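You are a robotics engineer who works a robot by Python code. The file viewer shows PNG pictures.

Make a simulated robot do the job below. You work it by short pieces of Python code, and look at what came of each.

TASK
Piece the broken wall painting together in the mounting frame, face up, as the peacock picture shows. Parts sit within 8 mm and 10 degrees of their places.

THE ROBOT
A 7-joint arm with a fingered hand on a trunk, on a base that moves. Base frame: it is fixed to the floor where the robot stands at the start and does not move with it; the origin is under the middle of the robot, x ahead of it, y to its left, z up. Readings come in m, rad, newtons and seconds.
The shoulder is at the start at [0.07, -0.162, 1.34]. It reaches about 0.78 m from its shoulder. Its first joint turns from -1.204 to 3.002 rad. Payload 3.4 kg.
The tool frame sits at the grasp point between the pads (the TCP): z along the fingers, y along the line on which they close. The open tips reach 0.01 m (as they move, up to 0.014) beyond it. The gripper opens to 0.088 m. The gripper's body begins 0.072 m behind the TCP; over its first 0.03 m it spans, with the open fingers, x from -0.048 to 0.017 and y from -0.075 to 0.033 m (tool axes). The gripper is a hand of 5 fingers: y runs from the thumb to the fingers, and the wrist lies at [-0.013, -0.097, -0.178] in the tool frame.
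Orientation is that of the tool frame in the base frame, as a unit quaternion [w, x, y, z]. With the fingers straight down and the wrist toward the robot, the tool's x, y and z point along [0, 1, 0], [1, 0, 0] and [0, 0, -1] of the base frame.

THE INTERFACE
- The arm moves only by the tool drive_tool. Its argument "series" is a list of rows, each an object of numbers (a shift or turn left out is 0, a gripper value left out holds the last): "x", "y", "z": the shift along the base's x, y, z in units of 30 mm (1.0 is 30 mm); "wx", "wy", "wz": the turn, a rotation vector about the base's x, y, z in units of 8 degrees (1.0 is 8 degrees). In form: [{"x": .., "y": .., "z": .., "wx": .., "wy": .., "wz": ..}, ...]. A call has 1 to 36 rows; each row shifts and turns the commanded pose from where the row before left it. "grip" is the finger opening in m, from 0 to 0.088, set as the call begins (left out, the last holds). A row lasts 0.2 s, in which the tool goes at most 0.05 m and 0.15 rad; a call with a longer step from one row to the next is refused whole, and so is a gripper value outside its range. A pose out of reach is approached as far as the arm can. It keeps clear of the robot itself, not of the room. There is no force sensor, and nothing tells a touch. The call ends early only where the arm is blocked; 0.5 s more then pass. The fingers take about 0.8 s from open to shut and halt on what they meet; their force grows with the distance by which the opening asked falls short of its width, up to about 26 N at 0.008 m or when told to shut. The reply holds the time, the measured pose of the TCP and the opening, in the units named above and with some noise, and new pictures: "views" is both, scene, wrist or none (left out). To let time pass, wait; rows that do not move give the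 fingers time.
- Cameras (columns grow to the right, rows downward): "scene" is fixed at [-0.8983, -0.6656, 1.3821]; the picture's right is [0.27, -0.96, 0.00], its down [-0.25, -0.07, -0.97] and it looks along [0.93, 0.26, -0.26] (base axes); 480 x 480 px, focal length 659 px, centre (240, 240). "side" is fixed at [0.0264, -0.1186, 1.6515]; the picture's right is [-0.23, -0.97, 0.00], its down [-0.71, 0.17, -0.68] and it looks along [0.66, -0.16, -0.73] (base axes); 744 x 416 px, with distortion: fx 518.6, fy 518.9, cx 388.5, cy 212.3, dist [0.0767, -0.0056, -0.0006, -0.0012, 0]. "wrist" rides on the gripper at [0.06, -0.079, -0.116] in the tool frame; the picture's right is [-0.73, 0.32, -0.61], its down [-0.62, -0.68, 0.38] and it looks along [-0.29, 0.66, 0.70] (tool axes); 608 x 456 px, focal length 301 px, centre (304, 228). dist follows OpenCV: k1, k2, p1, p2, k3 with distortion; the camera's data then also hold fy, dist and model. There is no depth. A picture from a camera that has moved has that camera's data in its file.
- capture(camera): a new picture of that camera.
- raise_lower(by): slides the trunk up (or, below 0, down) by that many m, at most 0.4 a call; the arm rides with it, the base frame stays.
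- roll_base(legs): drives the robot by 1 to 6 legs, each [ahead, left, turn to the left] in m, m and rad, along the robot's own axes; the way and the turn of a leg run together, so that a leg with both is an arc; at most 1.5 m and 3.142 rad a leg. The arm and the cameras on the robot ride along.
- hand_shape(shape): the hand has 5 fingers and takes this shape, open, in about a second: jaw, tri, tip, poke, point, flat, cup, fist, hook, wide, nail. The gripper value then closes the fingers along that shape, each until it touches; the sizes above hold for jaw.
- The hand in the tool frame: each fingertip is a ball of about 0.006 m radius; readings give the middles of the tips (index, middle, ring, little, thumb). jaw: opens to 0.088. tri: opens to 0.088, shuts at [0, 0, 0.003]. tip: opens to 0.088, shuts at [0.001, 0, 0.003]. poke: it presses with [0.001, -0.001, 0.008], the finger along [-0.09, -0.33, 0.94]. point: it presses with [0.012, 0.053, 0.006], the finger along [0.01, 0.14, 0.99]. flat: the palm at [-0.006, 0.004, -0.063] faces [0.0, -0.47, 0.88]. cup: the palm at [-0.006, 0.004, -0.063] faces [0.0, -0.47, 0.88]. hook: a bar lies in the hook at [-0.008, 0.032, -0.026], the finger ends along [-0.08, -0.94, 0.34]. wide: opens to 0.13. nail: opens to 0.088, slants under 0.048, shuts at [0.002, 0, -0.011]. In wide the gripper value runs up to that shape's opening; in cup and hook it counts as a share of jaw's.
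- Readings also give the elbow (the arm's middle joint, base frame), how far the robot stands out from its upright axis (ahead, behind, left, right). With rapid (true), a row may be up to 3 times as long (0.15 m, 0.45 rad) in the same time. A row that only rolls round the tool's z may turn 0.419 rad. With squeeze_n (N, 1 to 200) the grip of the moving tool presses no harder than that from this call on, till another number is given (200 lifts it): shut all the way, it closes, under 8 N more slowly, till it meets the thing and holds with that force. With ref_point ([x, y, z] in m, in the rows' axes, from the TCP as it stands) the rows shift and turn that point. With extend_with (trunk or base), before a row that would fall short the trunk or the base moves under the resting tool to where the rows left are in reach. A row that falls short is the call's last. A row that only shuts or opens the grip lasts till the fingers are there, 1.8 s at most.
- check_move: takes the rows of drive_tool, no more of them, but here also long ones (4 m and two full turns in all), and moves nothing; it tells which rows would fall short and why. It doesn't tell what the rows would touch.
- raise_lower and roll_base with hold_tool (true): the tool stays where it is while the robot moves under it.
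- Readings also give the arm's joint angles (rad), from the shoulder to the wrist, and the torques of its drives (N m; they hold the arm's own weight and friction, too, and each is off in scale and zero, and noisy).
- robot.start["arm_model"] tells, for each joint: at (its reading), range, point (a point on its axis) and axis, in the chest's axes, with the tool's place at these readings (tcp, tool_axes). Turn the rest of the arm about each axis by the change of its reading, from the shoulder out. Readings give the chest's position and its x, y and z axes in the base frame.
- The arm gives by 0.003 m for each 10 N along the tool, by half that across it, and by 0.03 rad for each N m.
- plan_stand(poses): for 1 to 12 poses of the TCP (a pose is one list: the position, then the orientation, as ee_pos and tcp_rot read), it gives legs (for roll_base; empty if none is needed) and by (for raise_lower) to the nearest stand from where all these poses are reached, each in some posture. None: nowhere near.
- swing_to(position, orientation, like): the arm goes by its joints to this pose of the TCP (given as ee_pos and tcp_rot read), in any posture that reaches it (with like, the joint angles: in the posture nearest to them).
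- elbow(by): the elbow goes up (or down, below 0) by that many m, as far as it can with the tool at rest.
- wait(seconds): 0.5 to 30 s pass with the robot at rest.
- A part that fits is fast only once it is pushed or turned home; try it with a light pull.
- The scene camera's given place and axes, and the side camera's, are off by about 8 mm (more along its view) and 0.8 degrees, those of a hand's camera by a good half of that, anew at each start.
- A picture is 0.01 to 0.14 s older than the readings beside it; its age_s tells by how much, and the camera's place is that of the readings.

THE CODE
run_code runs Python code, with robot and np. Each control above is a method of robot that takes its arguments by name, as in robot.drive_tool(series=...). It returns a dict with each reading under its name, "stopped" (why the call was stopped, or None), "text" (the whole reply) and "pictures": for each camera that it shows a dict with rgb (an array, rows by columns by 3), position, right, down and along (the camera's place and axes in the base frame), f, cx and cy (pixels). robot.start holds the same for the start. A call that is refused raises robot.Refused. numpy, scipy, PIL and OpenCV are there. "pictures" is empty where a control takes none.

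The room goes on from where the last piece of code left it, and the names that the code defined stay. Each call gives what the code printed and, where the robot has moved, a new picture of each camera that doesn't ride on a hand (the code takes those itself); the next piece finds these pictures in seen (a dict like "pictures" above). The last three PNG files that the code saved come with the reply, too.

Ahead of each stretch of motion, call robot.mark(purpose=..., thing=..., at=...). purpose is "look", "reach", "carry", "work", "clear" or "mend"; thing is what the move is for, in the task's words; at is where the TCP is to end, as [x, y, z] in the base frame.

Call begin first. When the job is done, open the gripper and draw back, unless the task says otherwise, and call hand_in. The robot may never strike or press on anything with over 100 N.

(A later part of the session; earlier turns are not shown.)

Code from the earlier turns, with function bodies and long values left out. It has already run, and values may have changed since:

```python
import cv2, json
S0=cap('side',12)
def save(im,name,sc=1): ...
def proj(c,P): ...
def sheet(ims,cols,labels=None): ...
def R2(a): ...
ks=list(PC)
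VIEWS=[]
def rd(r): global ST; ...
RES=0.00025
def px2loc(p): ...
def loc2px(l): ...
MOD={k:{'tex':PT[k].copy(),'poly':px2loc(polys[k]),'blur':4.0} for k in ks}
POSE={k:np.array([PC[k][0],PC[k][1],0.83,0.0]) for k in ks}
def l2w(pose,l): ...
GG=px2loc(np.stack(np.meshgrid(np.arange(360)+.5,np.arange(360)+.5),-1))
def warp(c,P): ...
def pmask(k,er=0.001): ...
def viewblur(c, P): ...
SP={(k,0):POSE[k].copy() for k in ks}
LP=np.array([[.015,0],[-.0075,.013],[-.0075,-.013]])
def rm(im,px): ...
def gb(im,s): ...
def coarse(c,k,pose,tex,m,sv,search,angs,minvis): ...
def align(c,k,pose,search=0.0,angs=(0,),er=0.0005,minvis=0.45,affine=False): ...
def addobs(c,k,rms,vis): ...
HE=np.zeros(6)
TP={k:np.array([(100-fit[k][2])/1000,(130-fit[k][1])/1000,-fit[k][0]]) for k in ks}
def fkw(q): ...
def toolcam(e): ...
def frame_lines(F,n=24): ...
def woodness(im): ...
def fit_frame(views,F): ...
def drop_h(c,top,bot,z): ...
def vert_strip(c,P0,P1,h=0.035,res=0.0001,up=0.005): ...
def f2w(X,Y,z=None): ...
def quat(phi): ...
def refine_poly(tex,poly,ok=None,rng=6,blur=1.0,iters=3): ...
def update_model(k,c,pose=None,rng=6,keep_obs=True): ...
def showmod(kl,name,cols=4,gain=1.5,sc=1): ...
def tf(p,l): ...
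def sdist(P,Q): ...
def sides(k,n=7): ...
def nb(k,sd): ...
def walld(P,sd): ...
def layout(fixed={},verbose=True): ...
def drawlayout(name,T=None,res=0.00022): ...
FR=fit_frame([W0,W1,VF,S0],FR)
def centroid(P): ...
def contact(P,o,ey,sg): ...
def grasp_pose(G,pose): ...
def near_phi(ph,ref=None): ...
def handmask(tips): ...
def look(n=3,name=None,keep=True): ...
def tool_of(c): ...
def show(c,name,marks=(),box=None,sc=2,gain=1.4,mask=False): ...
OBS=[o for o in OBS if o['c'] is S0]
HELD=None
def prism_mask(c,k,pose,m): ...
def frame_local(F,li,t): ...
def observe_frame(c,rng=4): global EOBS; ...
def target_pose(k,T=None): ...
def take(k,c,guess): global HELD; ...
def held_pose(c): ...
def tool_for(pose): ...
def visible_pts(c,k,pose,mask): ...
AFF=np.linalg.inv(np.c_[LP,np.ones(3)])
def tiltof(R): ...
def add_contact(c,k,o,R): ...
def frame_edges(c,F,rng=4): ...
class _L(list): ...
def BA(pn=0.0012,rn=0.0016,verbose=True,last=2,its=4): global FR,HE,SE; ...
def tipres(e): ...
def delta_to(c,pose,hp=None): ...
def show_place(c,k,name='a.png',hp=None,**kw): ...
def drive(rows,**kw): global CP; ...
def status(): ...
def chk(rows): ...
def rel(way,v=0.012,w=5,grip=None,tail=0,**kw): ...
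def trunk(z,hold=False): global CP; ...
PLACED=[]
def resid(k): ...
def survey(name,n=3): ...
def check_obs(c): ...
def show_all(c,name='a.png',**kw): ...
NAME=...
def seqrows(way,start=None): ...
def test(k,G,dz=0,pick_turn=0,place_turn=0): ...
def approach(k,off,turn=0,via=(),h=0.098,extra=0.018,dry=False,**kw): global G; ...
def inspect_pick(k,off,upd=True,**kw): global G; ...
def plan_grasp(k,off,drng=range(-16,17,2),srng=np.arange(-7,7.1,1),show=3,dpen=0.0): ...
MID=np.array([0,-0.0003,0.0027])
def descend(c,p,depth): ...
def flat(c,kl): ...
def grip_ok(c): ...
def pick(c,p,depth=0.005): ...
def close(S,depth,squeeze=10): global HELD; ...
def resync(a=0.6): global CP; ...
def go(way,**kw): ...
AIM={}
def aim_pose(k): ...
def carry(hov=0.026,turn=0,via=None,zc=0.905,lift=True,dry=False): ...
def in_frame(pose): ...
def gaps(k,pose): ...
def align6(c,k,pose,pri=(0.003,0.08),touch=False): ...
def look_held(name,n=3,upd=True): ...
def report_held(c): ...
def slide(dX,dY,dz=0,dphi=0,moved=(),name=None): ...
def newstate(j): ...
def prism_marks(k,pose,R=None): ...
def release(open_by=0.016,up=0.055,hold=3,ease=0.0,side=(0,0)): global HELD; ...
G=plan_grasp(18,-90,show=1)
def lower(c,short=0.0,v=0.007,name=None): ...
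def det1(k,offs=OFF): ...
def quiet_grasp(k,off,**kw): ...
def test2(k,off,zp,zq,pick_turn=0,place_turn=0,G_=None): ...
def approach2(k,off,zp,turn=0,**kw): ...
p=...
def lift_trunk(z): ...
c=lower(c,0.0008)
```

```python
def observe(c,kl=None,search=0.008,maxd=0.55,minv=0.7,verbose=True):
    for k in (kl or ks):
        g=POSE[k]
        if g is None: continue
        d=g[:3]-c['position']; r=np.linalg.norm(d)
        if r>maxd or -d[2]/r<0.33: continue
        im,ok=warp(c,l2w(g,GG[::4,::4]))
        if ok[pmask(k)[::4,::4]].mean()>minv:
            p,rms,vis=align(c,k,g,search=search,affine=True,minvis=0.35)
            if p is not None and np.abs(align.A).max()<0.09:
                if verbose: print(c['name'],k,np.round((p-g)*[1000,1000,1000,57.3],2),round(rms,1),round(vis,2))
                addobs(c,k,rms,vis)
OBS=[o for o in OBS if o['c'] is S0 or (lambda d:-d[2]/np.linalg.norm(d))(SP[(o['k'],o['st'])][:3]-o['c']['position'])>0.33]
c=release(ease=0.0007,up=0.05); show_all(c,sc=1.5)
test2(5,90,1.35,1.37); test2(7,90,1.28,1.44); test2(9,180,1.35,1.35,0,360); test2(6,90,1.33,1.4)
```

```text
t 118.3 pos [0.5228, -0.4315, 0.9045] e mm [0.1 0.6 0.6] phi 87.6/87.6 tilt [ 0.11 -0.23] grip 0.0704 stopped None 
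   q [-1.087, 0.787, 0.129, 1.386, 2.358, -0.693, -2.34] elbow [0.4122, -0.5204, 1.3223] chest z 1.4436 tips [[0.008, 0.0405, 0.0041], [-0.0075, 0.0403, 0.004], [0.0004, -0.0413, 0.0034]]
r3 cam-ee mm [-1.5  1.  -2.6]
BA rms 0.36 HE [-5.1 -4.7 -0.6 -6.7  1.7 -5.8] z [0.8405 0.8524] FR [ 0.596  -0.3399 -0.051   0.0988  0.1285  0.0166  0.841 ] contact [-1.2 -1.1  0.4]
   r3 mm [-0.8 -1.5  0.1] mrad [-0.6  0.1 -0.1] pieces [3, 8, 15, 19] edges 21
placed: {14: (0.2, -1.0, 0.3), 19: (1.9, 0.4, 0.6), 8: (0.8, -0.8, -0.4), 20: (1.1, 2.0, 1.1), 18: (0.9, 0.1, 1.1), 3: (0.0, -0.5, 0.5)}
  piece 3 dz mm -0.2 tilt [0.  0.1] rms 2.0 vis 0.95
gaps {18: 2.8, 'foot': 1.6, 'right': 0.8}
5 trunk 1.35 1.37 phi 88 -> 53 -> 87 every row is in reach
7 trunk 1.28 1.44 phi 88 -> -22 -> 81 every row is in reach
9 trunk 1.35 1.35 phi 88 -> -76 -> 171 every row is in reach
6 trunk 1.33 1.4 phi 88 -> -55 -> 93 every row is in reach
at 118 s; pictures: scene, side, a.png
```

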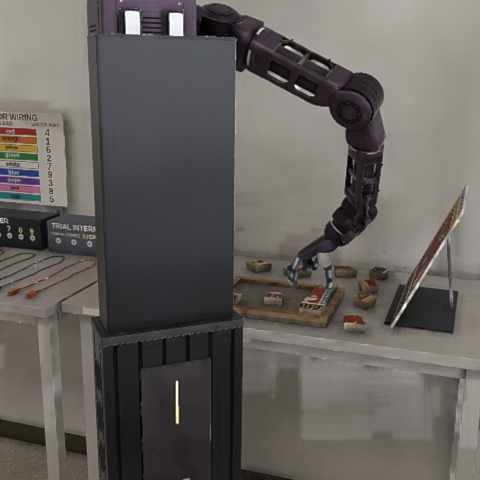

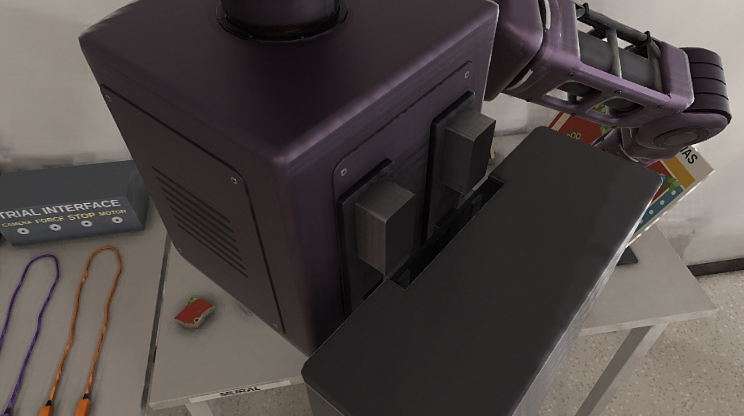

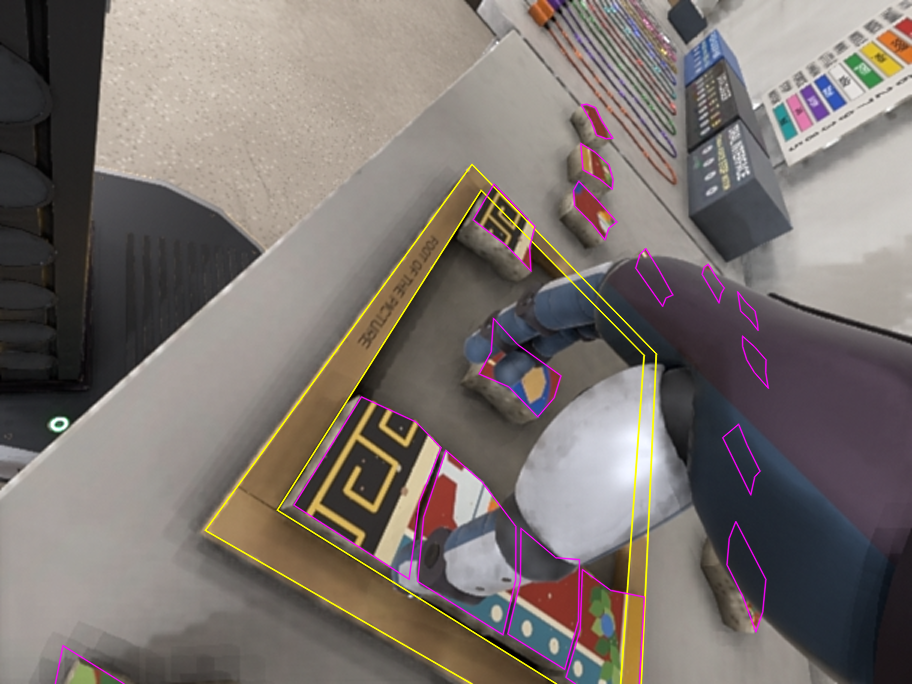

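```python
if approach2(5,90,1.355): c,p=inspect_pick(5,90); test2(5,90,1.355,1.355,G_=G); test2(5,90,1.355,1.40,G_=G)
```

```text
cost 0.13 d -2 s 0 width 47.9 (1, 1, 0) -0.2
t 122.1 pos [0.8367, -0.339, 1.0262] e mm [-0.1  2.  -0.9] phi 50.7/50.6 tilt [-0.11  0.04] grip 0.0636 stopped None 
   q [-0.595, 1.391, -0.108, 1.393, 2.337, -0.349, -1.129] elbow [0.5978, -0.483, 1.3788] chest z 1.4436 tips [[0.0067, 0.0392, 0.0025], [-0.0078, 0.0394, 0.0024], [0.0, -0.0401, 0.0018]]
t 123.7 pos [0.8362, -0.3401, 0.9381] e mm [-0.6 -0.3  0.1] phi 50.7/50.6 tilt [-0.11  0.04] grip 0.0636 stopped None 
   q [-0.565, 1.391, -0.147, 1.388, 2.358, -0.346, -1.148] elbow [0.5958, -0.4806, 1.2931] chest z 1.3584 tips [[0.0067, 0.0392, 0.0025], [-0.0078, 0.0394, 0.0024], [0.0, -0.0401, 0.0018]]
h5 cam-ee mm [ 0.8  0.3 -0.6]
BA rms 0.36 HE [-5.1 -4.7 -0.6 -6.7  1.8 -5.7] z [0.8405 0.8524] FR [ 0.596  -0.3399 -0.051   0.0988  0.1285  0.0166  0.841 ] contact [-1.3 -1.2  0.4]
   h5 mm [ 1.1 -0.1  0.4] mrad [ 1.6 -0.2  0.1] pieces [1, 2, 4, 5, 13] edges 0
placed: {14: (0.2, -1.0, 0.3), 19: (1.9, 0.4, 0.6), 8: (0.8, -0.8, -0.4), 20: (1.1, 1.9, 1.1), 18: (0.9, 0.1, 1.1), 3: (0.0, -0.5, 0.5)}
vis 1.0 rms 1.8783129955815836
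cost 0.20 d -2 s 0 width 47.8 (1, 1, 0) -0.3
cost 0.21 d 0 s 0 width 47.8 (-1, -1, -2) 0.2
clearance to others mm 38.2 to itself [9.4 9.2 9.3]
5 trunk 1.355 1.355 phi 51 -> 51 -> 85 every row is in reach
5 trunk 1.355 1.4 phi 51 -> 51 -> 85 every row is in reach
at 124 s; pictures: scene, side, a.png, b.png
```

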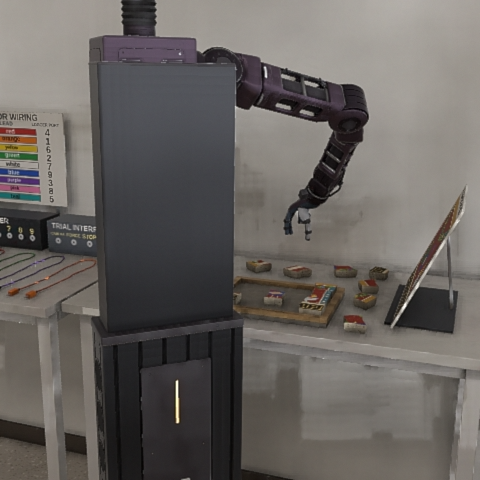

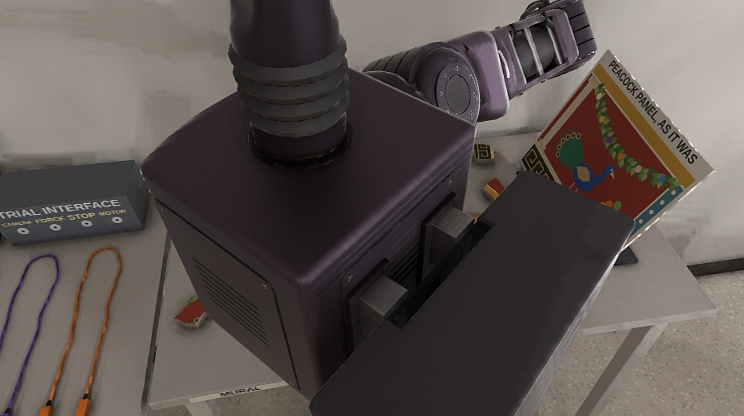

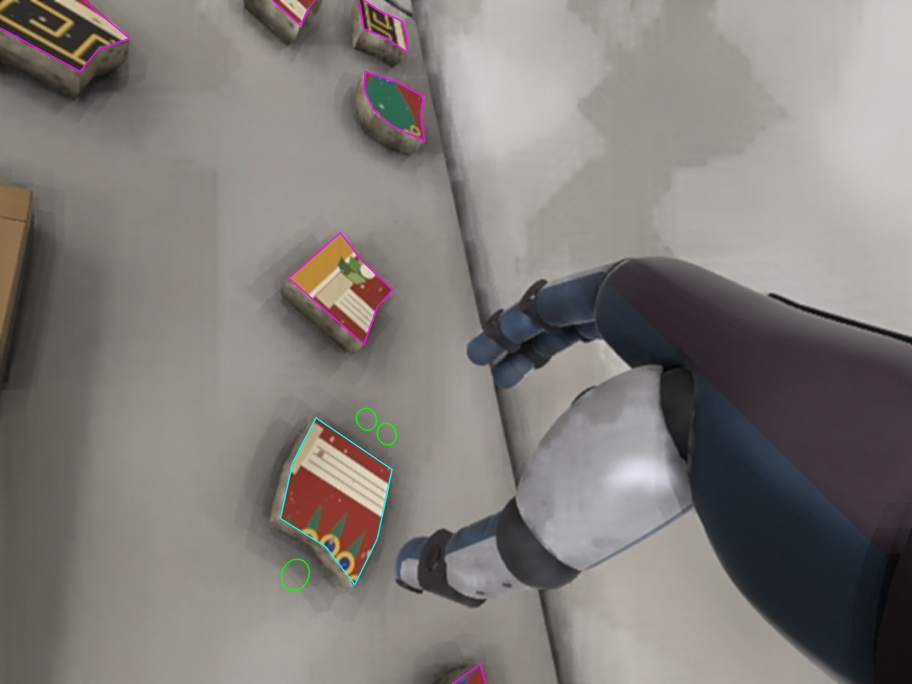

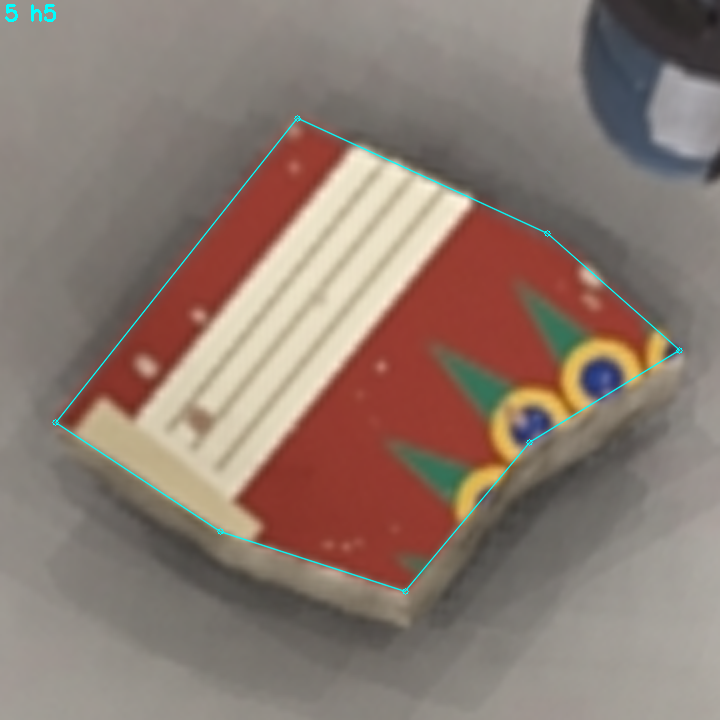

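```python
AIM[5]=(1.6,0.2,0); print(gaps(5,aim_pose(5)))
if pick(c,p,0.0042) and carry(0.026,zc=0.9):
    c=look_held('p5a'); show_place(c,5,'b.png',sc=1.5)
```

```text
{19: 1.7, 'left': 1.3}
descend [-0.001  -0.0007 -0.0988] -0.21390918431171713
t 125.5 pos [0.8337, -0.3416, 0.8391] e mm [-1.7 -0.9 -0.2] phi 50.1/50.4 tilt [ 0.03 -0.25] grip 0.0636 stopped None 
   q [-0.127, 1.016, -0.325, 0.97, 2.122, -0.52, -1.311] elbow [0.5772, -0.4361, 1.186] chest z 1.3584 tips [[0.0067, 0.0392, 0.0025], [-0.0078, 0.0394, 0.0024], [0.0, -0.0401, 0.0018]]
g5 cam-ee mm [ 0.8  1.4 -0.4]
at grasp: offset in tool mm [-0.5  0.6] depth [4.6 4.4 3.4] gap [ 9.2  9.  10.5] tilt [-0.4 -0.3] rms 5.5 vis 0.86
t 127.4 pos [0.834, -0.3415, 0.8391] e mm [-1.4 -0.8 -0.2] phi 50.1/50.4 tilt [ 0.03 -0.25] grip 0.0424 stopped None 
   q [-0.127, 1.016, -0.325, 0.97, 2.122, -0.518, -1.311] elbow [0.5772, -0.4361, 1.186] chest z 1.3584 tips [[0.007, 0.0269, 0.0039], [-0.0082, 0.0267, 0.0032], [0.0004, -0.0287, 0.0015]]
c5 cam-ee mm [ 0.7  1.4 -0.5]
held: shift in tool [-0.4 -0.8 -0.7] turn -0.2 depth [6.2 5.4 4.2] gap [-2.2 -2.8 -1.8] tilt [-0.1  0.5] rms 3.2 vis 0.62
t 130.8 pos [0.5802, -0.2369, 0.8774] e mm [ 0.3 -1.4  1.5] phi 84.6/84.5 tilt [0.24 0.22] grip 0.0423 stopped None 
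   q [-0.386, 1.37, -0.869, 2.007, 2.417, 0.155, -1.747] elbow [0.5893, -0.4806, 1.2713] chest z 1.355 tips [[0.007, 0.0269, 0.0039], [-0.0066, 0.0267, 0.0028], [0.0004, -0.0287, 0.0015]]
p5a cam-ee mm [-1.4  1.5 -2.8]
BA rms 0.36 HE [-5.1 -4.7 -0.6 -6.6  1.8 -5.8] z [0.8405 0.8524] FR [ 0.596  -0.3399 -0.051   0.0988  0.1285  0.0166  0.841 ] contact [-1.3 -1.2  0.4]
   p5a mm [-0.3 -0.2 -0. ] mrad [-0.4 -1.1  0.5] pieces [15, 16, 17, 19] edges 21
in hand: moved [ 0.  -0.3  0. ] tilt [-0.1  0.4] rms 3.5 vis 0.63 depth [6.2 5.1 4.2] gap [-1.9 -2.5 -2.1]
held piece: offset from place X,Y [ 0.7 -0.9] yaw 0.1 above seat 26.0 world tilt [-0.   0.1] gaps {19: 0.5, 'left': 2.4}
at 131 s; pictures: scene, side, a.png, b.png
```

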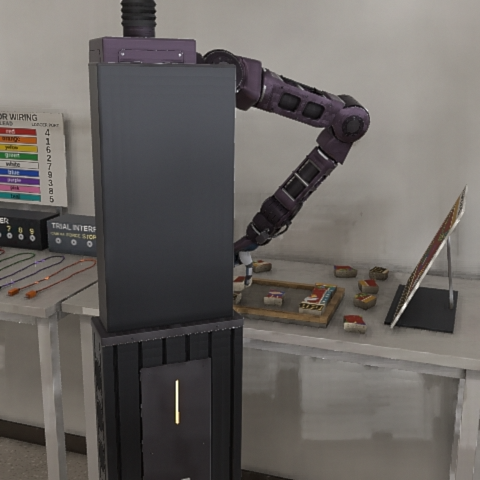

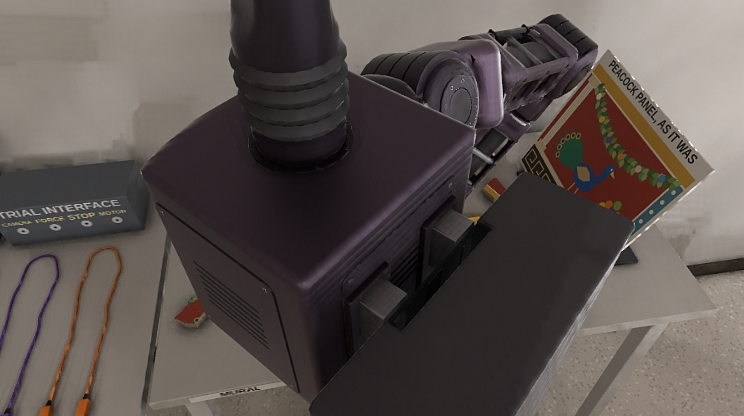

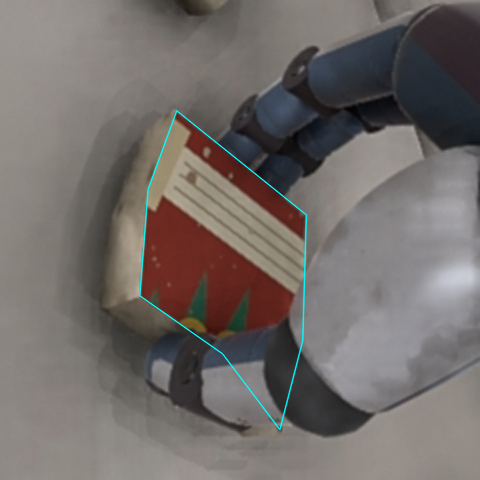

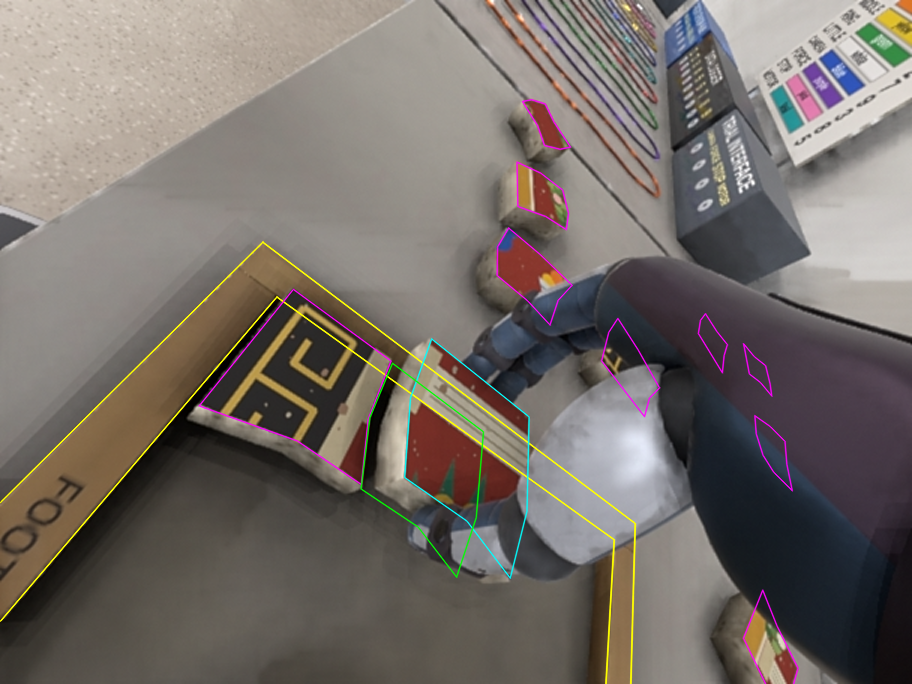

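```python
def lower(c,short=0.0,v=0.007,name=None,then=None,moved=()):
    k=HELD['k']; t=aim_pose(k); t[2]+=short; d=delta_to(c,t)
    print('lower',np.round(d[:3]*1000,1),round(d[3],1),'aimed gaps',gaps(k,t))
    way=[(d[0],d[1],max(d[2]*0.3,-0.005),d[3])]
    if then is None: way.append(tuple(d))
    else:
        s_=R2(FR[2])@np.array(then)/1000; way+=[(d[0],d[1],d[2]+0.002,d[3]),(d[0]+s_[0],d[1]+s_[1],d[2],d[3])]
    if rel(way,v=v,tail=1 if then is None else 2):
        for j in moved: newstate(j)
        return look_held(name or 'p%db'%k)
AIM[5]=(2.2,0.3,0)
c=lower(c,0.0028,then=(-3.6,0),moved=[19],v=0.006); print({k:resid(k) for k in PLACED}); show_place(c,5,box=(100,130,450,430),sc=2.5)
```

```text
lower [  1.6   1.1 -23.2] -0.1 aimed gaps {19: 2.3, 'left': 1.2}
t 132.5 pos [0.5785, -0.2356, 0.852] e mm [ 0.4 -0.6 -1.6] phi 84.5/84.4 tilt [0.25 0.33] grip 0.0423 stopped None 
   q [-0.34, 1.292, -0.908, 1.92, 2.405, 0.127, -1.77] elbow [0.5809, -0.4783, 1.2488] chest z 1.355 tips [[0.0074, 0.0273, 0.0031], [-0.0066, 0.0267, 0.0028], [0.0004, -0.0287, 0.0015]]
p5b cam-ee mm [-1.   1.2 -0.2]
BA rms 0.36 HE [-5.1 -4.7 -0.6 -6.6  1.9 -5.8] z [0.8405 0.8524] FR [ 0.596  -0.3399 -0.051   0.0988  0.1285  0.0166  0.841 ] contact [-1.3 -1.2  0.3]
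   p5b mm [-0.6  0.8 -0.1] mrad [ 1.1 -0.3 -0.4] pieces [15, 16, 19] edges 22
in hand: moved [-0.1  0.   0. ] tilt [-0.2  0.3] rms 3.5 vis 0.63 depth [5.4 5.1 4.1] gap [-1.5 -2.5 -2. ]
held piece: offset from place X,Y [-0.9  0.9] yaw -0.1 above seat 1.8 world tilt [-0. -0.] gaps {19: 0.9, 'left': 0.6}
{14: (0.2, -1.0, 0.3), 19: (0.2, 0.4, -1.3), 8: (0.8, -0.8, -0.4), 20: (1.1, 2.0, 1.1), 18: (0.9, 0.1, 1.1), 3: (0.0, -0.4, 0.5)}
at 133 s; pictures: scene, side, a.png
```

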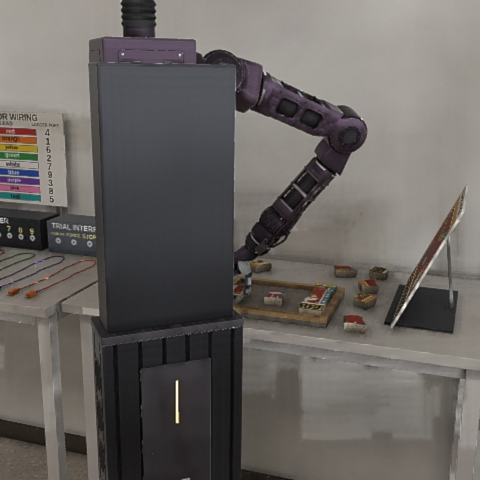

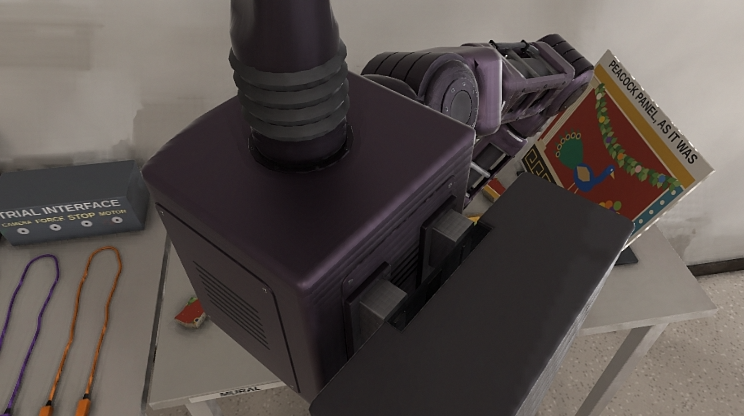

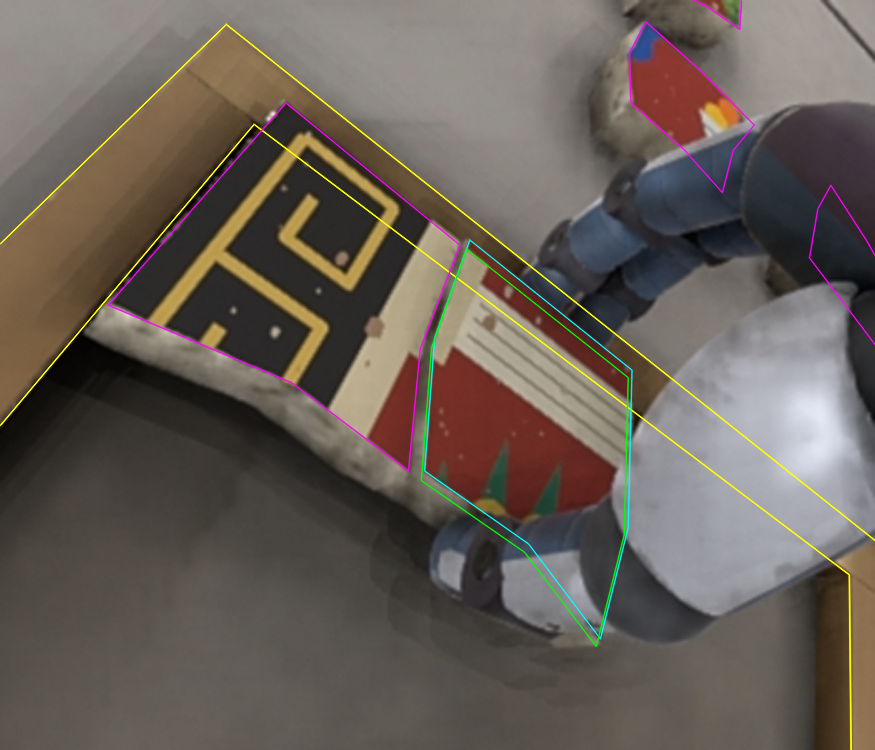

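```python
c=release(ease=0.0008,up=0.05); show_all(c,sc=1.5)
test2(12,-90,1.34,1.445,0,360); test2(4,180,1.36,1.38,0,360); test2(12,180,1.33,1.36,0,360); test2(4,-90,1.36,1.44,0,360); test2(9,180,1.355,1.355,0,360)
```

```text
t 134.9 pos [0.5771, -0.2337, 0.9029] e mm [-0.4  0.5 -0.3] phi 84.5/84.4 tilt [0.36 0.33] grip 0.0583 stopped None 
   q [-0.367, 1.459, -0.909, 2.114, 2.419, 0.218, -1.707] elbow [0.5985, -0.4769, 1.2952] chest z 1.355 tips [[0.0069, 0.0344, 0.0031], [-0.0071, 0.0354, 0.0024], [0.0003, -0.0362, 0.0021]]
r5 cam-ee mm [-0.5  0.7 -1.2]
BA rms 0.37 HE [-5.1 -4.7 -0.6 -6.6  2.  -5.8] z [0.8405 0.8524] FR [ 0.596  -0.3399 -0.051   0.0989  0.1286  0.0166  0.841 ] contact [-1.3 -1.2  0.3]
   r5 mm [-0.3 -0.1 -1.1] mrad [ 1.7 -0.9 -0.4] pieces [4, 5, 15, 16, 17, 19] edges 37
placed: {14: (0.2, -1.0, 0.3), 19: (0.2, 0.3, -1.2), 8: (0.8, -0.8, -0.4), 20: (1.1, 2.0, 1.1), 18: (0.9, 0.1, 1.1), 3: (0.0, -0.4, 0.5), 5: (-1.0, 0.9, -0.0)}
  piece 5 dz mm 0.1 tilt [-0.  0.] rms 2.1 vis 0.86
gaps {19: 0.9, 'left': 0.6}
12 trunk 1.34 1.445 phi 84 -> 67 -> 276 every row is in reach
4 trunk 1.36 1.38 phi 84 -> -37 -> 183 would fall short: row 1, 2, 3, 4 (row 1: joint 3, 5 at its end (1 is at the shoulder); short by 0.143 m and 1.082 rad; another posture of the arm reac
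12 trunk 1.33 1.36 phi 84 -> -23 -> 186 would fall short: row 1, 2, 3, 4 (row 1: joint 3, 5 at its end (1 is at the shoulder); short by 0.243 m and 1.204 rad; another posture of the arm reac
4 trunk 1.36 1.44 phi 84 -> 44 -> 264 every row is in reach
9 trunk 1.355 1.355 phi 84 -> -76 -> 171 would fall short: row 1, 2, 3, 4 (row 1: joint 1, 5 at its end (1 is at the shoulder); short by 0.12 m and 0.942 rad; another posture of the arm reach
at 135 s; pictures: scene, side, a.png
```

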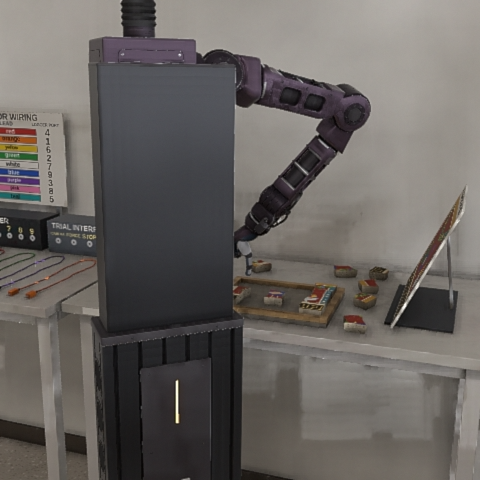

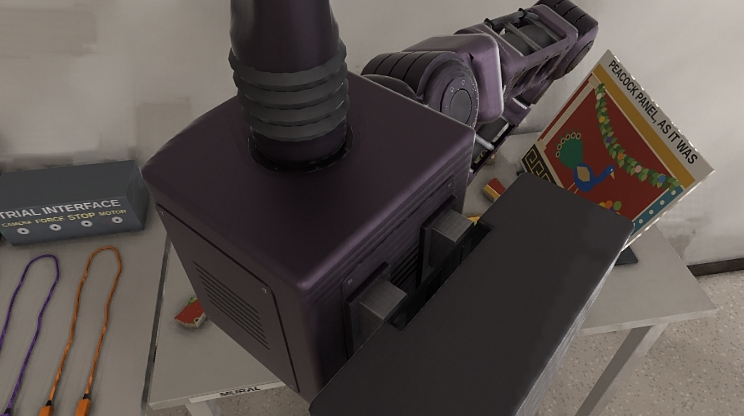

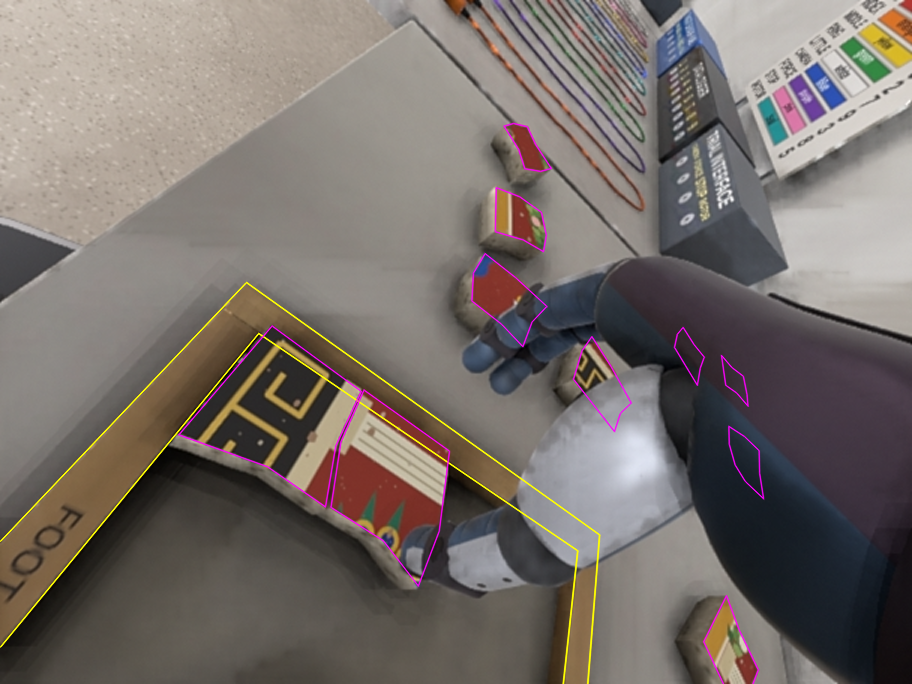

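```python
test2(12,-90,1.355,1.445,0,360)
if approach2(12,-90,1.335): c,p=inspect_pick(12,-90); test2(12,-90,1.335,1.445,0,360,G_=G)
```

```text
12 trunk 1.355 1.445 phi 84 -> 67 -> 276 every row is in reach
cost 2.26 d 8 s 1 width 48.9 (-6, 12, -9) -0.0
t 138.6 pos [0.8459, 0.0305, 0.9579] e mm [ 3.7 -0.6 -0.6] phi 66.0/65.9 tilt [-0.15  0.38] grip 0.0663 stopped None 
   q [1.593, 0.611, -2.562, 1.309, 2.882, 0.0, -0.911] elbow [0.7235, -0.2057, 1.3365] chest z 1.3553 tips [[0.0062, 0.0382, 0.0046], [-0.0079, 0.0389, 0.0024], [0.0005, -0.0401, 0.0018]]
t 139.4 pos [0.8452, 0.0311, 0.9377] e mm [ 0.8  0.4 -0.1] phi 66.0/65.9 tilt [-0.04  0.36] grip 0.0663 stopped None 
   q [1.587, 0.611, -2.559, 1.304, 2.882, 0.0, -0.915] elbow [0.723, -0.2053, 1.3185] chest z 1.3368 tips [[0.0062, 0.0382, 0.0046], [-0.0079, 0.0389, 0.0024], [0.0005, -0.0401, 0.0018]]
h12 cam-ee mm [ 0.5  0.6 -0.7]
BA rms 0.38 HE [-5.1 -4.7 -0.6 -6.6  1.9 -5.8] z [0.8405 0.8524] FR [ 0.596  -0.34   -0.051   0.0988  0.1285  0.0166  0.841 ] contact [-1.3 -1.2  0.3]
   h12 mm [1.2 1.9 0.6] mrad [-0.8  0.1  0.2] pieces [1, 2, 12] edges 0
placed: {14: (0.2, -1.0, 0.3), 19: (0.2, 0.3, -1.2), 8: (0.8, -0.8, -0.4), 20: (1.1, 2.0, 1.1), 18: (0.9, 0.1, 1.1), 3: (0.0, -0.4, 0.5), 5: (-1.0, 0.9, -0.0)}
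vis 1.0 rms 5.094820859247882
cost 2.44 d 8 s 0 width 49.4 (-5, 11, -10) 0.0
cost 2.52 d 6 s 2 width 48.9 (-3, 13, -8) -0.2
clearance to others mm 41.0 to itself [7.5 7.4 7.4]
12 trunk 1.335 1.445 phi 66 -> 66 -> 275 every row is in reach
at 139 s; pictures: scene, side, a.png, b.png
```

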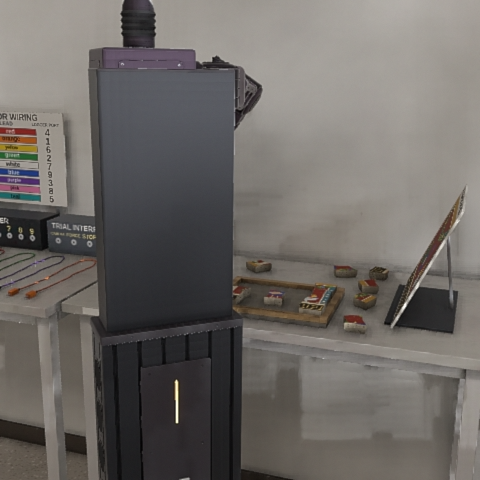

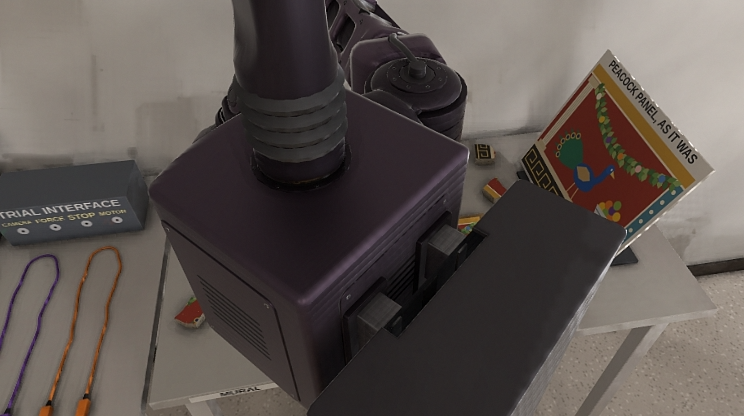

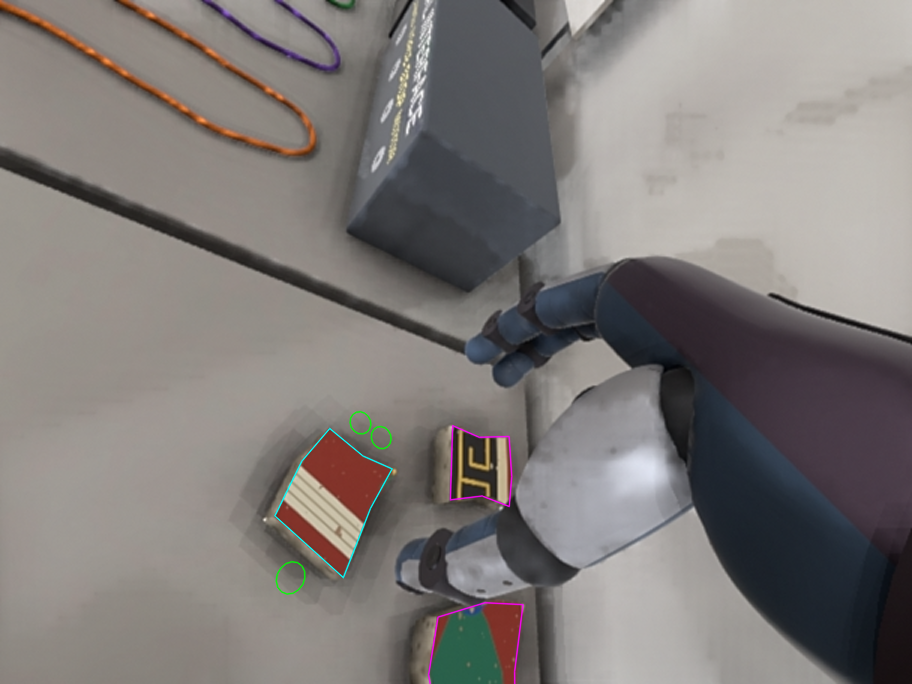

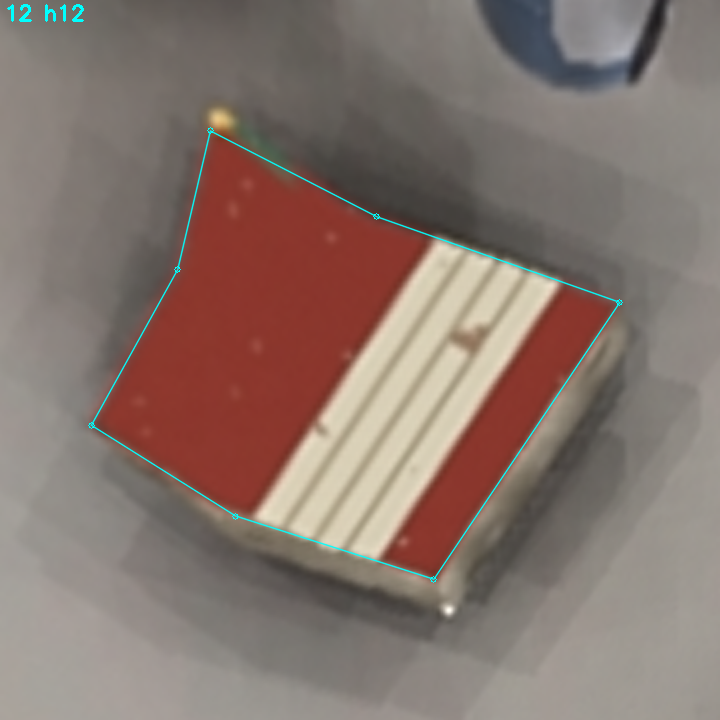

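```python
def setvert(k,old,new):
    P=loc2px(MOD[k]['poly']); i=np.linalg.norm(P-np.array(old)/2,axis=1).argmin(); P[i]=np.array(new)/2; MOD[k]['poly']=px2loc(P)
setvert(12,(210,130),(215,103)); setvert(12,(376,216),(352,207))
old={k:TP[k].copy() for k in ks}; layout(); print({k:resid(k) for k in PLACED})
AIM[12]=(-0.5,0.2,0); print(gaps(12,aim_pose(12)))
if pick(c,p,0.0042):
    lift_trunk(1.445)
    print(carry(0.026,lift=False,zc=0.925,turn=360,dry=True))
```

```text
gap [2.3583 1.724 ] rms 0.453425444047615
{14: (0.1, -0.8, 0.4), 19: (0.1, 0.4, -1.2), 8: (0.9, -0.9, -0.3), 20: (1.3, 1.9, 1.1), 18: (1.1, 0.0, 0.8), 3: (0.0, -0.6, 0.1), 5: (-0.8, 1.0, 0.0)}
{5: 2.1, 'left': 1.0}
descend [-0.0033 -0.0022 -0.0984] 0.24505536368741332
t 141.9 pos [0.8414, 0.0282, 0.8394] e mm [-0.2 -0.6  0. ] phi 66.5/66.2 tilt [0.18 0.31] grip 0.0663 stopped None 
   q [1.136, 0.583, -2.103, 0.934, 2.4, -0.11, -0.752] elbow [0.6992, -0.2087, 1.2078] chest z 1.3361 tips [[0.0062, 0.0382, 0.0046], [-0.0079, 0.0389, 0.0024], [0.0005, -0.0401, 0.0018]]
g12 cam-ee mm [-1.4  0.7 -0.1]
at grasp: offset in tool mm [-8.7 10. ] depth [ -3.7  -5.6 -19.1] gap [-1.9  0.4 18. ] tilt [ 0.5 -9.3] rms 6.2 vis 0.91
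at 142 s; pictures: scene, side
```

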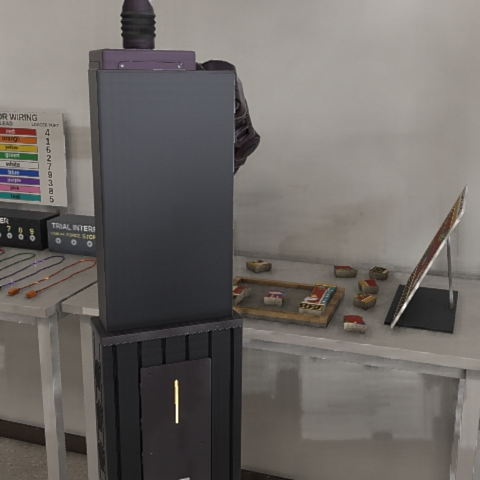

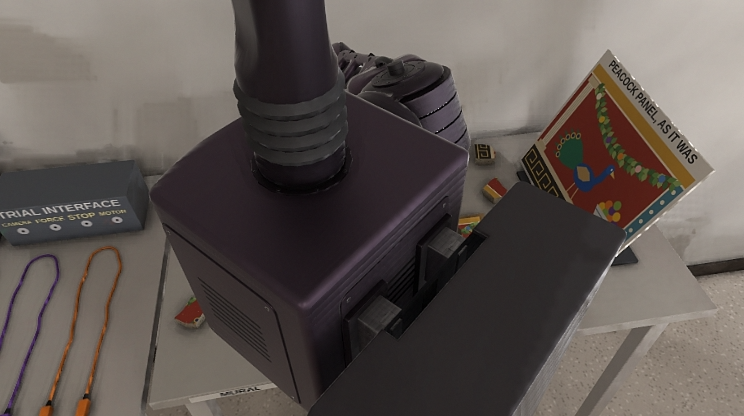

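```python
c=VIEWS[-1]; p2,rms,vis=align(c,12,p,search=0.003); print(p2-p,rms,vis)
show(c,'a.png',[(l2w(p,MOD[12]['poly']),(0,255,255)),(l2w(p2,MOD[12]['poly']),(0,255,0))],box=(200,170,440,410),sc=3.5)
```

```text
[-0.0016 -0.002   0.     -0.0001] 7.876985045656618 0.9109855618330195
at 142 s; pictures: a.png
```

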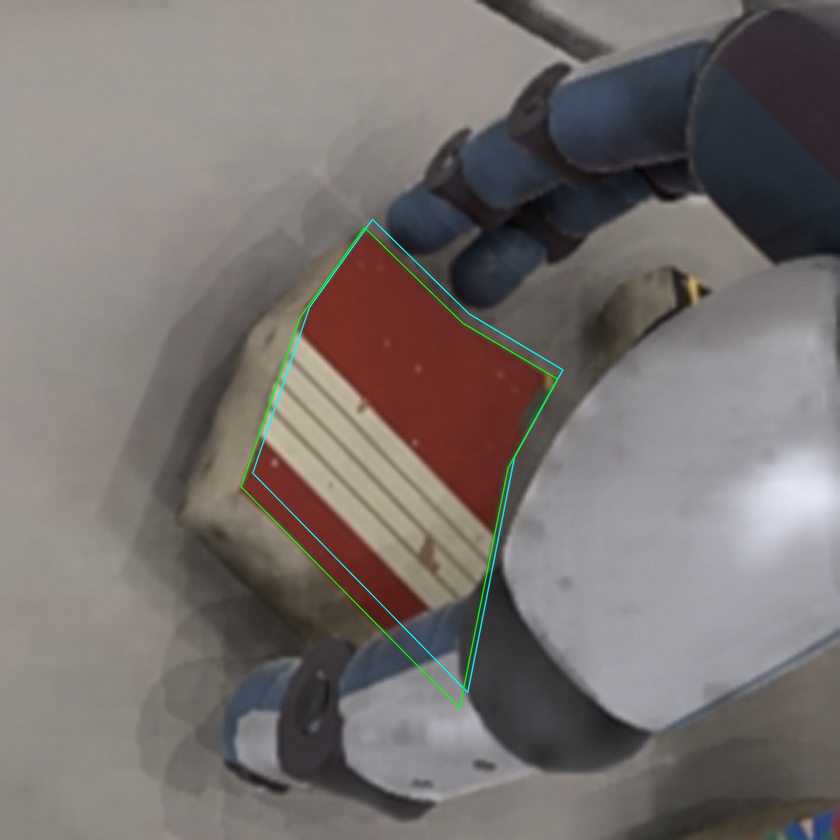

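```python
def edge_samples(k):
    P=MOD[k]['poly']; L=[];N=[]; sgn=np.sign(np.cross(P,np.roll(P,-1,0)).sum())
    for i in range(len(P)):
        a,b=P[i],P[(i+1)%len(P)]; d=b-a; l=np.linalg.norm(d); d=d/l
        for t in np.arange(0.0025,l-0.002,0.002): L.append(a+d*t); N.append(sgn*np.array([d[1],-d[0]]))
    return np.array(L),np.array(N)
def detect_edges(im,okm,Q,N,rng):
    ts=np.arange(-rng-0.0005,rng+0.00051,0.000125); D=np.c_[-N[:,1],N[:,0]]
    pts=Q[:,None,None]+ts[None,:,None,None]*N[:,None,None]+np.array([-.0005,0,.0005])[None,None,:,None]*D[:,None,None]
    px=loc2px(pts); ii=np.clip(px.astype(int),0,359); good=okm[ii[...,1],ii[...,0]].all((1,2))&(px>1).all((1,2,3))&(px<359).all((1,2,3))
    pr=rm(im,px.reshape(-1,2)).reshape(len(Q),len(ts),3,3).mean(2)
    g=np.gradient(pr,axis=1); l=g.mean(2,keepdims=True); g=np.sqrt(l[...,0]**2+4*((g-l)**2).sum(2))
    gw=g*np.exp(-0.5*(ts/(rng*0.9))**2); j=gw[:,4:-4].argmax(1)+4; r=np.arange(len(Q))[:,None]; w_=j[:,None]+np.arange(-3,4)
    gg=g[r,w_]; gg=np.clip(gg-gg.min(1,keepdims=True),1e-6,None); off=(ts[w_]*gg).sum(1)/gg.sum(1)
    return off,good*np.minimum(1,g[r[:,0],j]/2.5)**2
def align(c,k,pose,search=0.0,angs=(0,),er=0.001,minvis=0.45,affine=False):
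    M=MOD[k]; pose=np.array(pose,float); m=pmask(k,er)
    if M.get('ok') is not None: m=m&M['ok']
    vb=viewblur(c,pose[:3])*0.62; mb=M['blur']; tb=np.hypot(max(vb,mb),1.2)
    tex=gb(M['tex'],np.sqrt(tb**2-mb**2)); sv=np.sqrt(tb**2-vb**2)
    if search>0: pose=coarse(c,k,pose,tex,pmask(k,0.0003)&(M['ok'] if M.get('ok') is not None else True),sv,search,angs,minvis)
    sel=m.copy(); sel[1::2]=False; sel[:,1::2]=False
    im0,ok0=warp(c,l2w(pose,GG)); im=gb(im0,sv); ime=gb(im0,1.0)
    ok=cv2.erode(ok0.astype(np.uint8),np.ones((9,9),np.uint8))>0
    ss=sel&ok; vis=ss.sum()/sel.sum()
    if vis<minvis: return None,99,vis
    L=GG[ss]; val=tex[ss].astype(float); EL,EN=edge_samples(k)
    ga=-cv2.Sobel(im,cv2.CV_32F,0,1,ksize=3)/8/RES; gbb=-cv2.Sobel(im,cv2.CV_32F,1,0,ksize=3)/8/RES
    t=np.zeros(2); th=0.; w=np.ones(len(L)); A=np.zeros((2,2)); se=0.00012*max(vb,mb,2.5)
    for it in range(30):
        aff=affine and it>=4
        q=L@(R2(th)+A).T+t; px=loc2px(q); v=rm(im,px); da=rm(ga,px); db=rm(gbb,px)
        B=np.zeros((len(L),3,8))
        for ch in range(3): B[:,ch,ch]=v[:,ch]; B[:,ch,3+ch]=1
        B[:,:,6]=v*L[:,:1]*10; B[:,:,7]=v*L[:,1:]*10
        Bw=(B*w[:,None,None]).reshape(-1,8); Bf=B.reshape(-1,8)
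        reg=np.diag([0,0,0,1,1,1,300,300])*len(L)*0.03
        g=np.linalg.solve(Bw.T@Bf+reg,Bw.T@val.ravel()); res=val-B@g
        e=np.sqrt((res**2).mean(1)); sc=max(8,3*np.median(e)); w=1/(1+(e/sc)**2)
        da*=g[:3]; db*=g[:3]; qq=q-t
        cols=[da,db,-da*qq[:,1:]+db*qq[:,:1]]
        if aff: cols+=[da*L[:,:1],db*L[:,1:],da*L[:,1:]+db*L[:,:1]]
        J=np.concatenate([np.stack(cols,-1),B],-1); n=len(cols)
        Jw=(J*w[:,None,None]).reshape(-1,n+8); H=Jw.T@J.reshape(-1,n+8); H[n:,n:]+=reg; rhs=Jw.T@res.ravel()
        s2=max(3,np.median(e)*1.5)**2*12*tb; H/=s2; rhs/=s2
        Q=EL@(R2(th)+A).T+t; N=EN@R2(th).T; off,we=detect_edges(ime,ok,Q,N,0.0016 if it<4 else 0.0009); qq=Q-t
        we=we/(1+(off/(0.0012 if it<3 else 0.0004))**2)/se**2
        ce=[N[:,0],N[:,1],-N[:,0]*qq[:,1]+N[:,1]*qq[:,0]]
        if aff: ce+=[N[:,0]*EL[:,0],N[:,1]*EL[:,1],N[:,0]*EL[:,1]+N[:,1]*EL[:,0]]
        Je=np.stack(ce,-1); H[:n,:n]+=Je.T@(Je*we[:,None]); rhs[:n]+=Je.T@(we*off)
        if aff: H[3:6,3:6]+=np.eye(3)/0.03**2; rhs[3:6]-=np.array([A[0,0],A[1,1],A[0,1]])/0.03**2
        d=np.linalg.solve(H,rhs); t+=d[:2]; th+=d[2]
        if aff: A+=[[d[3],d[5]],[d[5],d[4]]]
        if it>5 and np.abs(d[:2]).max()<8e-6 and abs(d[2])<3e-4: break
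    align.pts=l2w(pose,LP@(R2(th)+A).T+t); align.A=A; align.edge=(off,we*se**2)
    pose=np.r_[l2w(pose,t),pose[3]+th]
    return pose,float(np.sqrt(np.mean(e**2))),vis
vh=[v for v in VIEWS if v['name']=='h12'][0]
print(align(vh,12,p,search=0.003,affine=True),p,align.A)
p2,rms,vis=align(c,12,p,search=0.003,affine=True); print(p2-p,rms,vis,align.A)
def state_at_grasp(c,k,p):
    o,R,rms,vis=align6(c,k,p); tips=(c['tips'][[0,1,4]]-o)@R; tp,tR=tool_of(c); gl=o+R@np.r_[G['loc'],0]
    print('at grasp: offset in tool mm',np.round((gl-MID)[:2]*1000,1),'depth',np.round(-tips[:,2]*1000,1),'gap',np.round(sdist(tips[:,:2],MOD[k]['poly'])*1000-6,1),'tilt',tiltof(R),'rms %.1f vis %.2f'%(rms,vis))
    return dict(c=c,o=o,R=R,depth=float(-tips[:,2].mean()),off=(gl-MID)[:2],gap=sdist(tips[:,:2],MOD[k]['poly'])-0.006,tR=tR)
S=state_at_grasp(c,12,p)
show(c,'a.png',[(align.pts.mean(0)*0+np.c_[MOD[12]['poly'],np.ones(len(MOD[12]['poly']))]@AFF@align.pts,(0,255,0))],box=(200,170,440,410),sc=3.5)
```

```text
(array([0.8439, 0.0284, 0.8405, 0.    ]), 0.05790570370867803, np.float64(1.0)) [0.8439 0.0284 0.8405 0.0001] [[-0.0004  0.0003]
 [ 0.0003 -0.0004]]
[-0.0018 -0.0018  0.     -0.0151] 5.4086042895352096 0.9259942059520674 [[-0.0123  0.0238]
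 [ 0.0238 -0.0266]]
at grasp: offset in tool mm [-3.7  3.7] depth [ 2.3  0.4 -3.7] gap [ 3.6  5.4 13.1] tilt [ 1.1 -2.4] rms 5.4 vis 0.93
at 142 s; pictures: a.png
```

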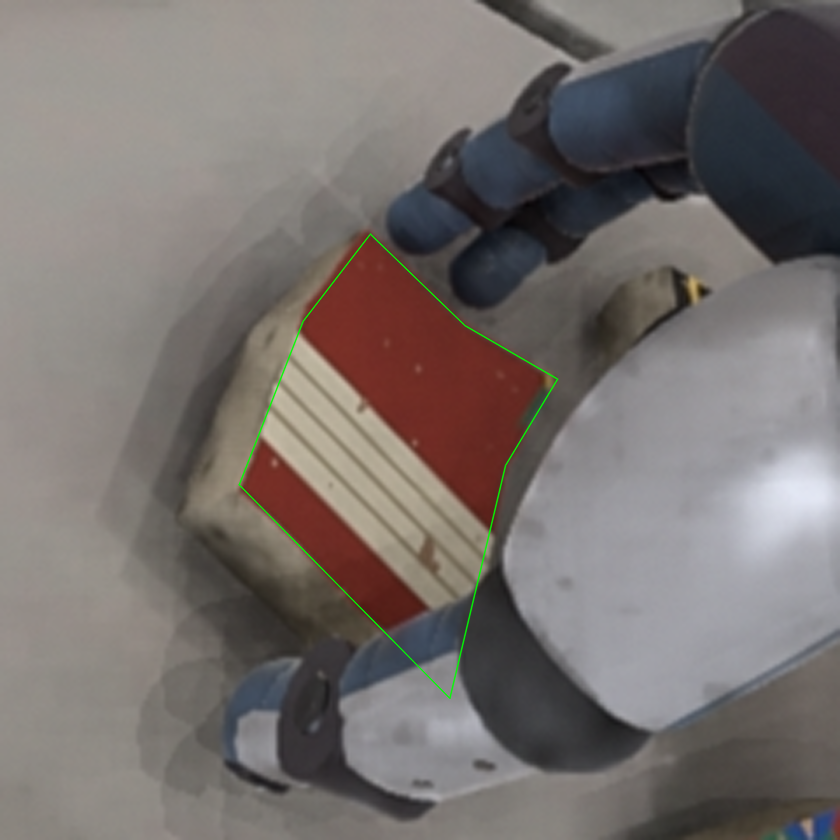

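```python
def handmask(tips):
    c=toolcam(HE); m=np.zeros((456,608),np.uint8)
    cv2.fillPoly(m,[np.array([(392,180),(412,166),(460,168),(608,220),(608,456),(530,456),(462,385),(445,355),(385,382),(345,345),(340,320),(346,295),(365,268),(392,250)])],1)
    def cap_(a,ra,b,rb):
        for t in np.linspace(0,1,25): cv2.circle(m,tuple(int(round(x)) for x in (np.array(a)*(1-t)+np.array(b)*t)),int(round(ra*(1-t)+rb*t)),1,-1)
    i,mi,th=[proj(c,np.array(tips[j])) for j in (0,1,4)]
    cap_(i,11,i+[12,-15],16); cap_(i+[12,-15],16,(360,210),20); cap_((360,210),20,(400,198),24)
    cap_(mi,11,mi+[14,-14],16); cap_(mi+[14,-14],16,(390,220),18)
    K=np.array([358,0.35*th[1]+0.65*354]); j=th*0.78+K*0.22
    cap_(th,20,j,26); cap_(j,26,K,35)
    return m
ims=[]
for v in [c]+[[x for x in VIEWS if x['name']==n][-1] for n in ('g3','c19','p14a','stand','p3b')]:
    m=handmask(v['tips']); im=np.clip(v['rgb']*1.5,0,255).astype(np.uint8); im=cv2.resize(im[180:440,230:420],None,fx=2,fy=2)
    cs,_=cv2.findContours(cv2.resize(m[180:440,230:420],None,fx=2,fy=2,interpolation=cv2.INTER_NEAREST),cv2.RETR_LIST,cv2.CHAIN_APPROX_NONE); cv2.drawContours(im,cs,-1,(255,0,255),1); ims.append(im)
save(sheet(ims,3),'b.png')
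c['hmask']=handmask(c['tips'])
p2,rms,vis=align(c,12,p,search=0.003,affine=True); print(p2-p,rms,vis,align.A)
S=state_at_grasp(c,12,p)
show(c,'a.png',[(np.c_[MOD[12]['poly'],np.ones(len(MOD[12]['poly']))]@AFF@align.pts,(0,255,0))],box=(200,170,440,410),sc=3)
```

```text
[-0.0015 -0.002   0.     -0.0034] 3.3820956892675564 0.8655517513826705 [[ 0.0006  0.0023]
 [ 0.0023 -0.0043]]
at grasp: offset in tool mm [-1.5  0.8] depth [5.  2.9 2.5] gap [ 6.8  7.8 10. ] tilt [0.4 0.2] rms 3.4 vis 0.87
at 142 s; pictures: b.png, a.png
```

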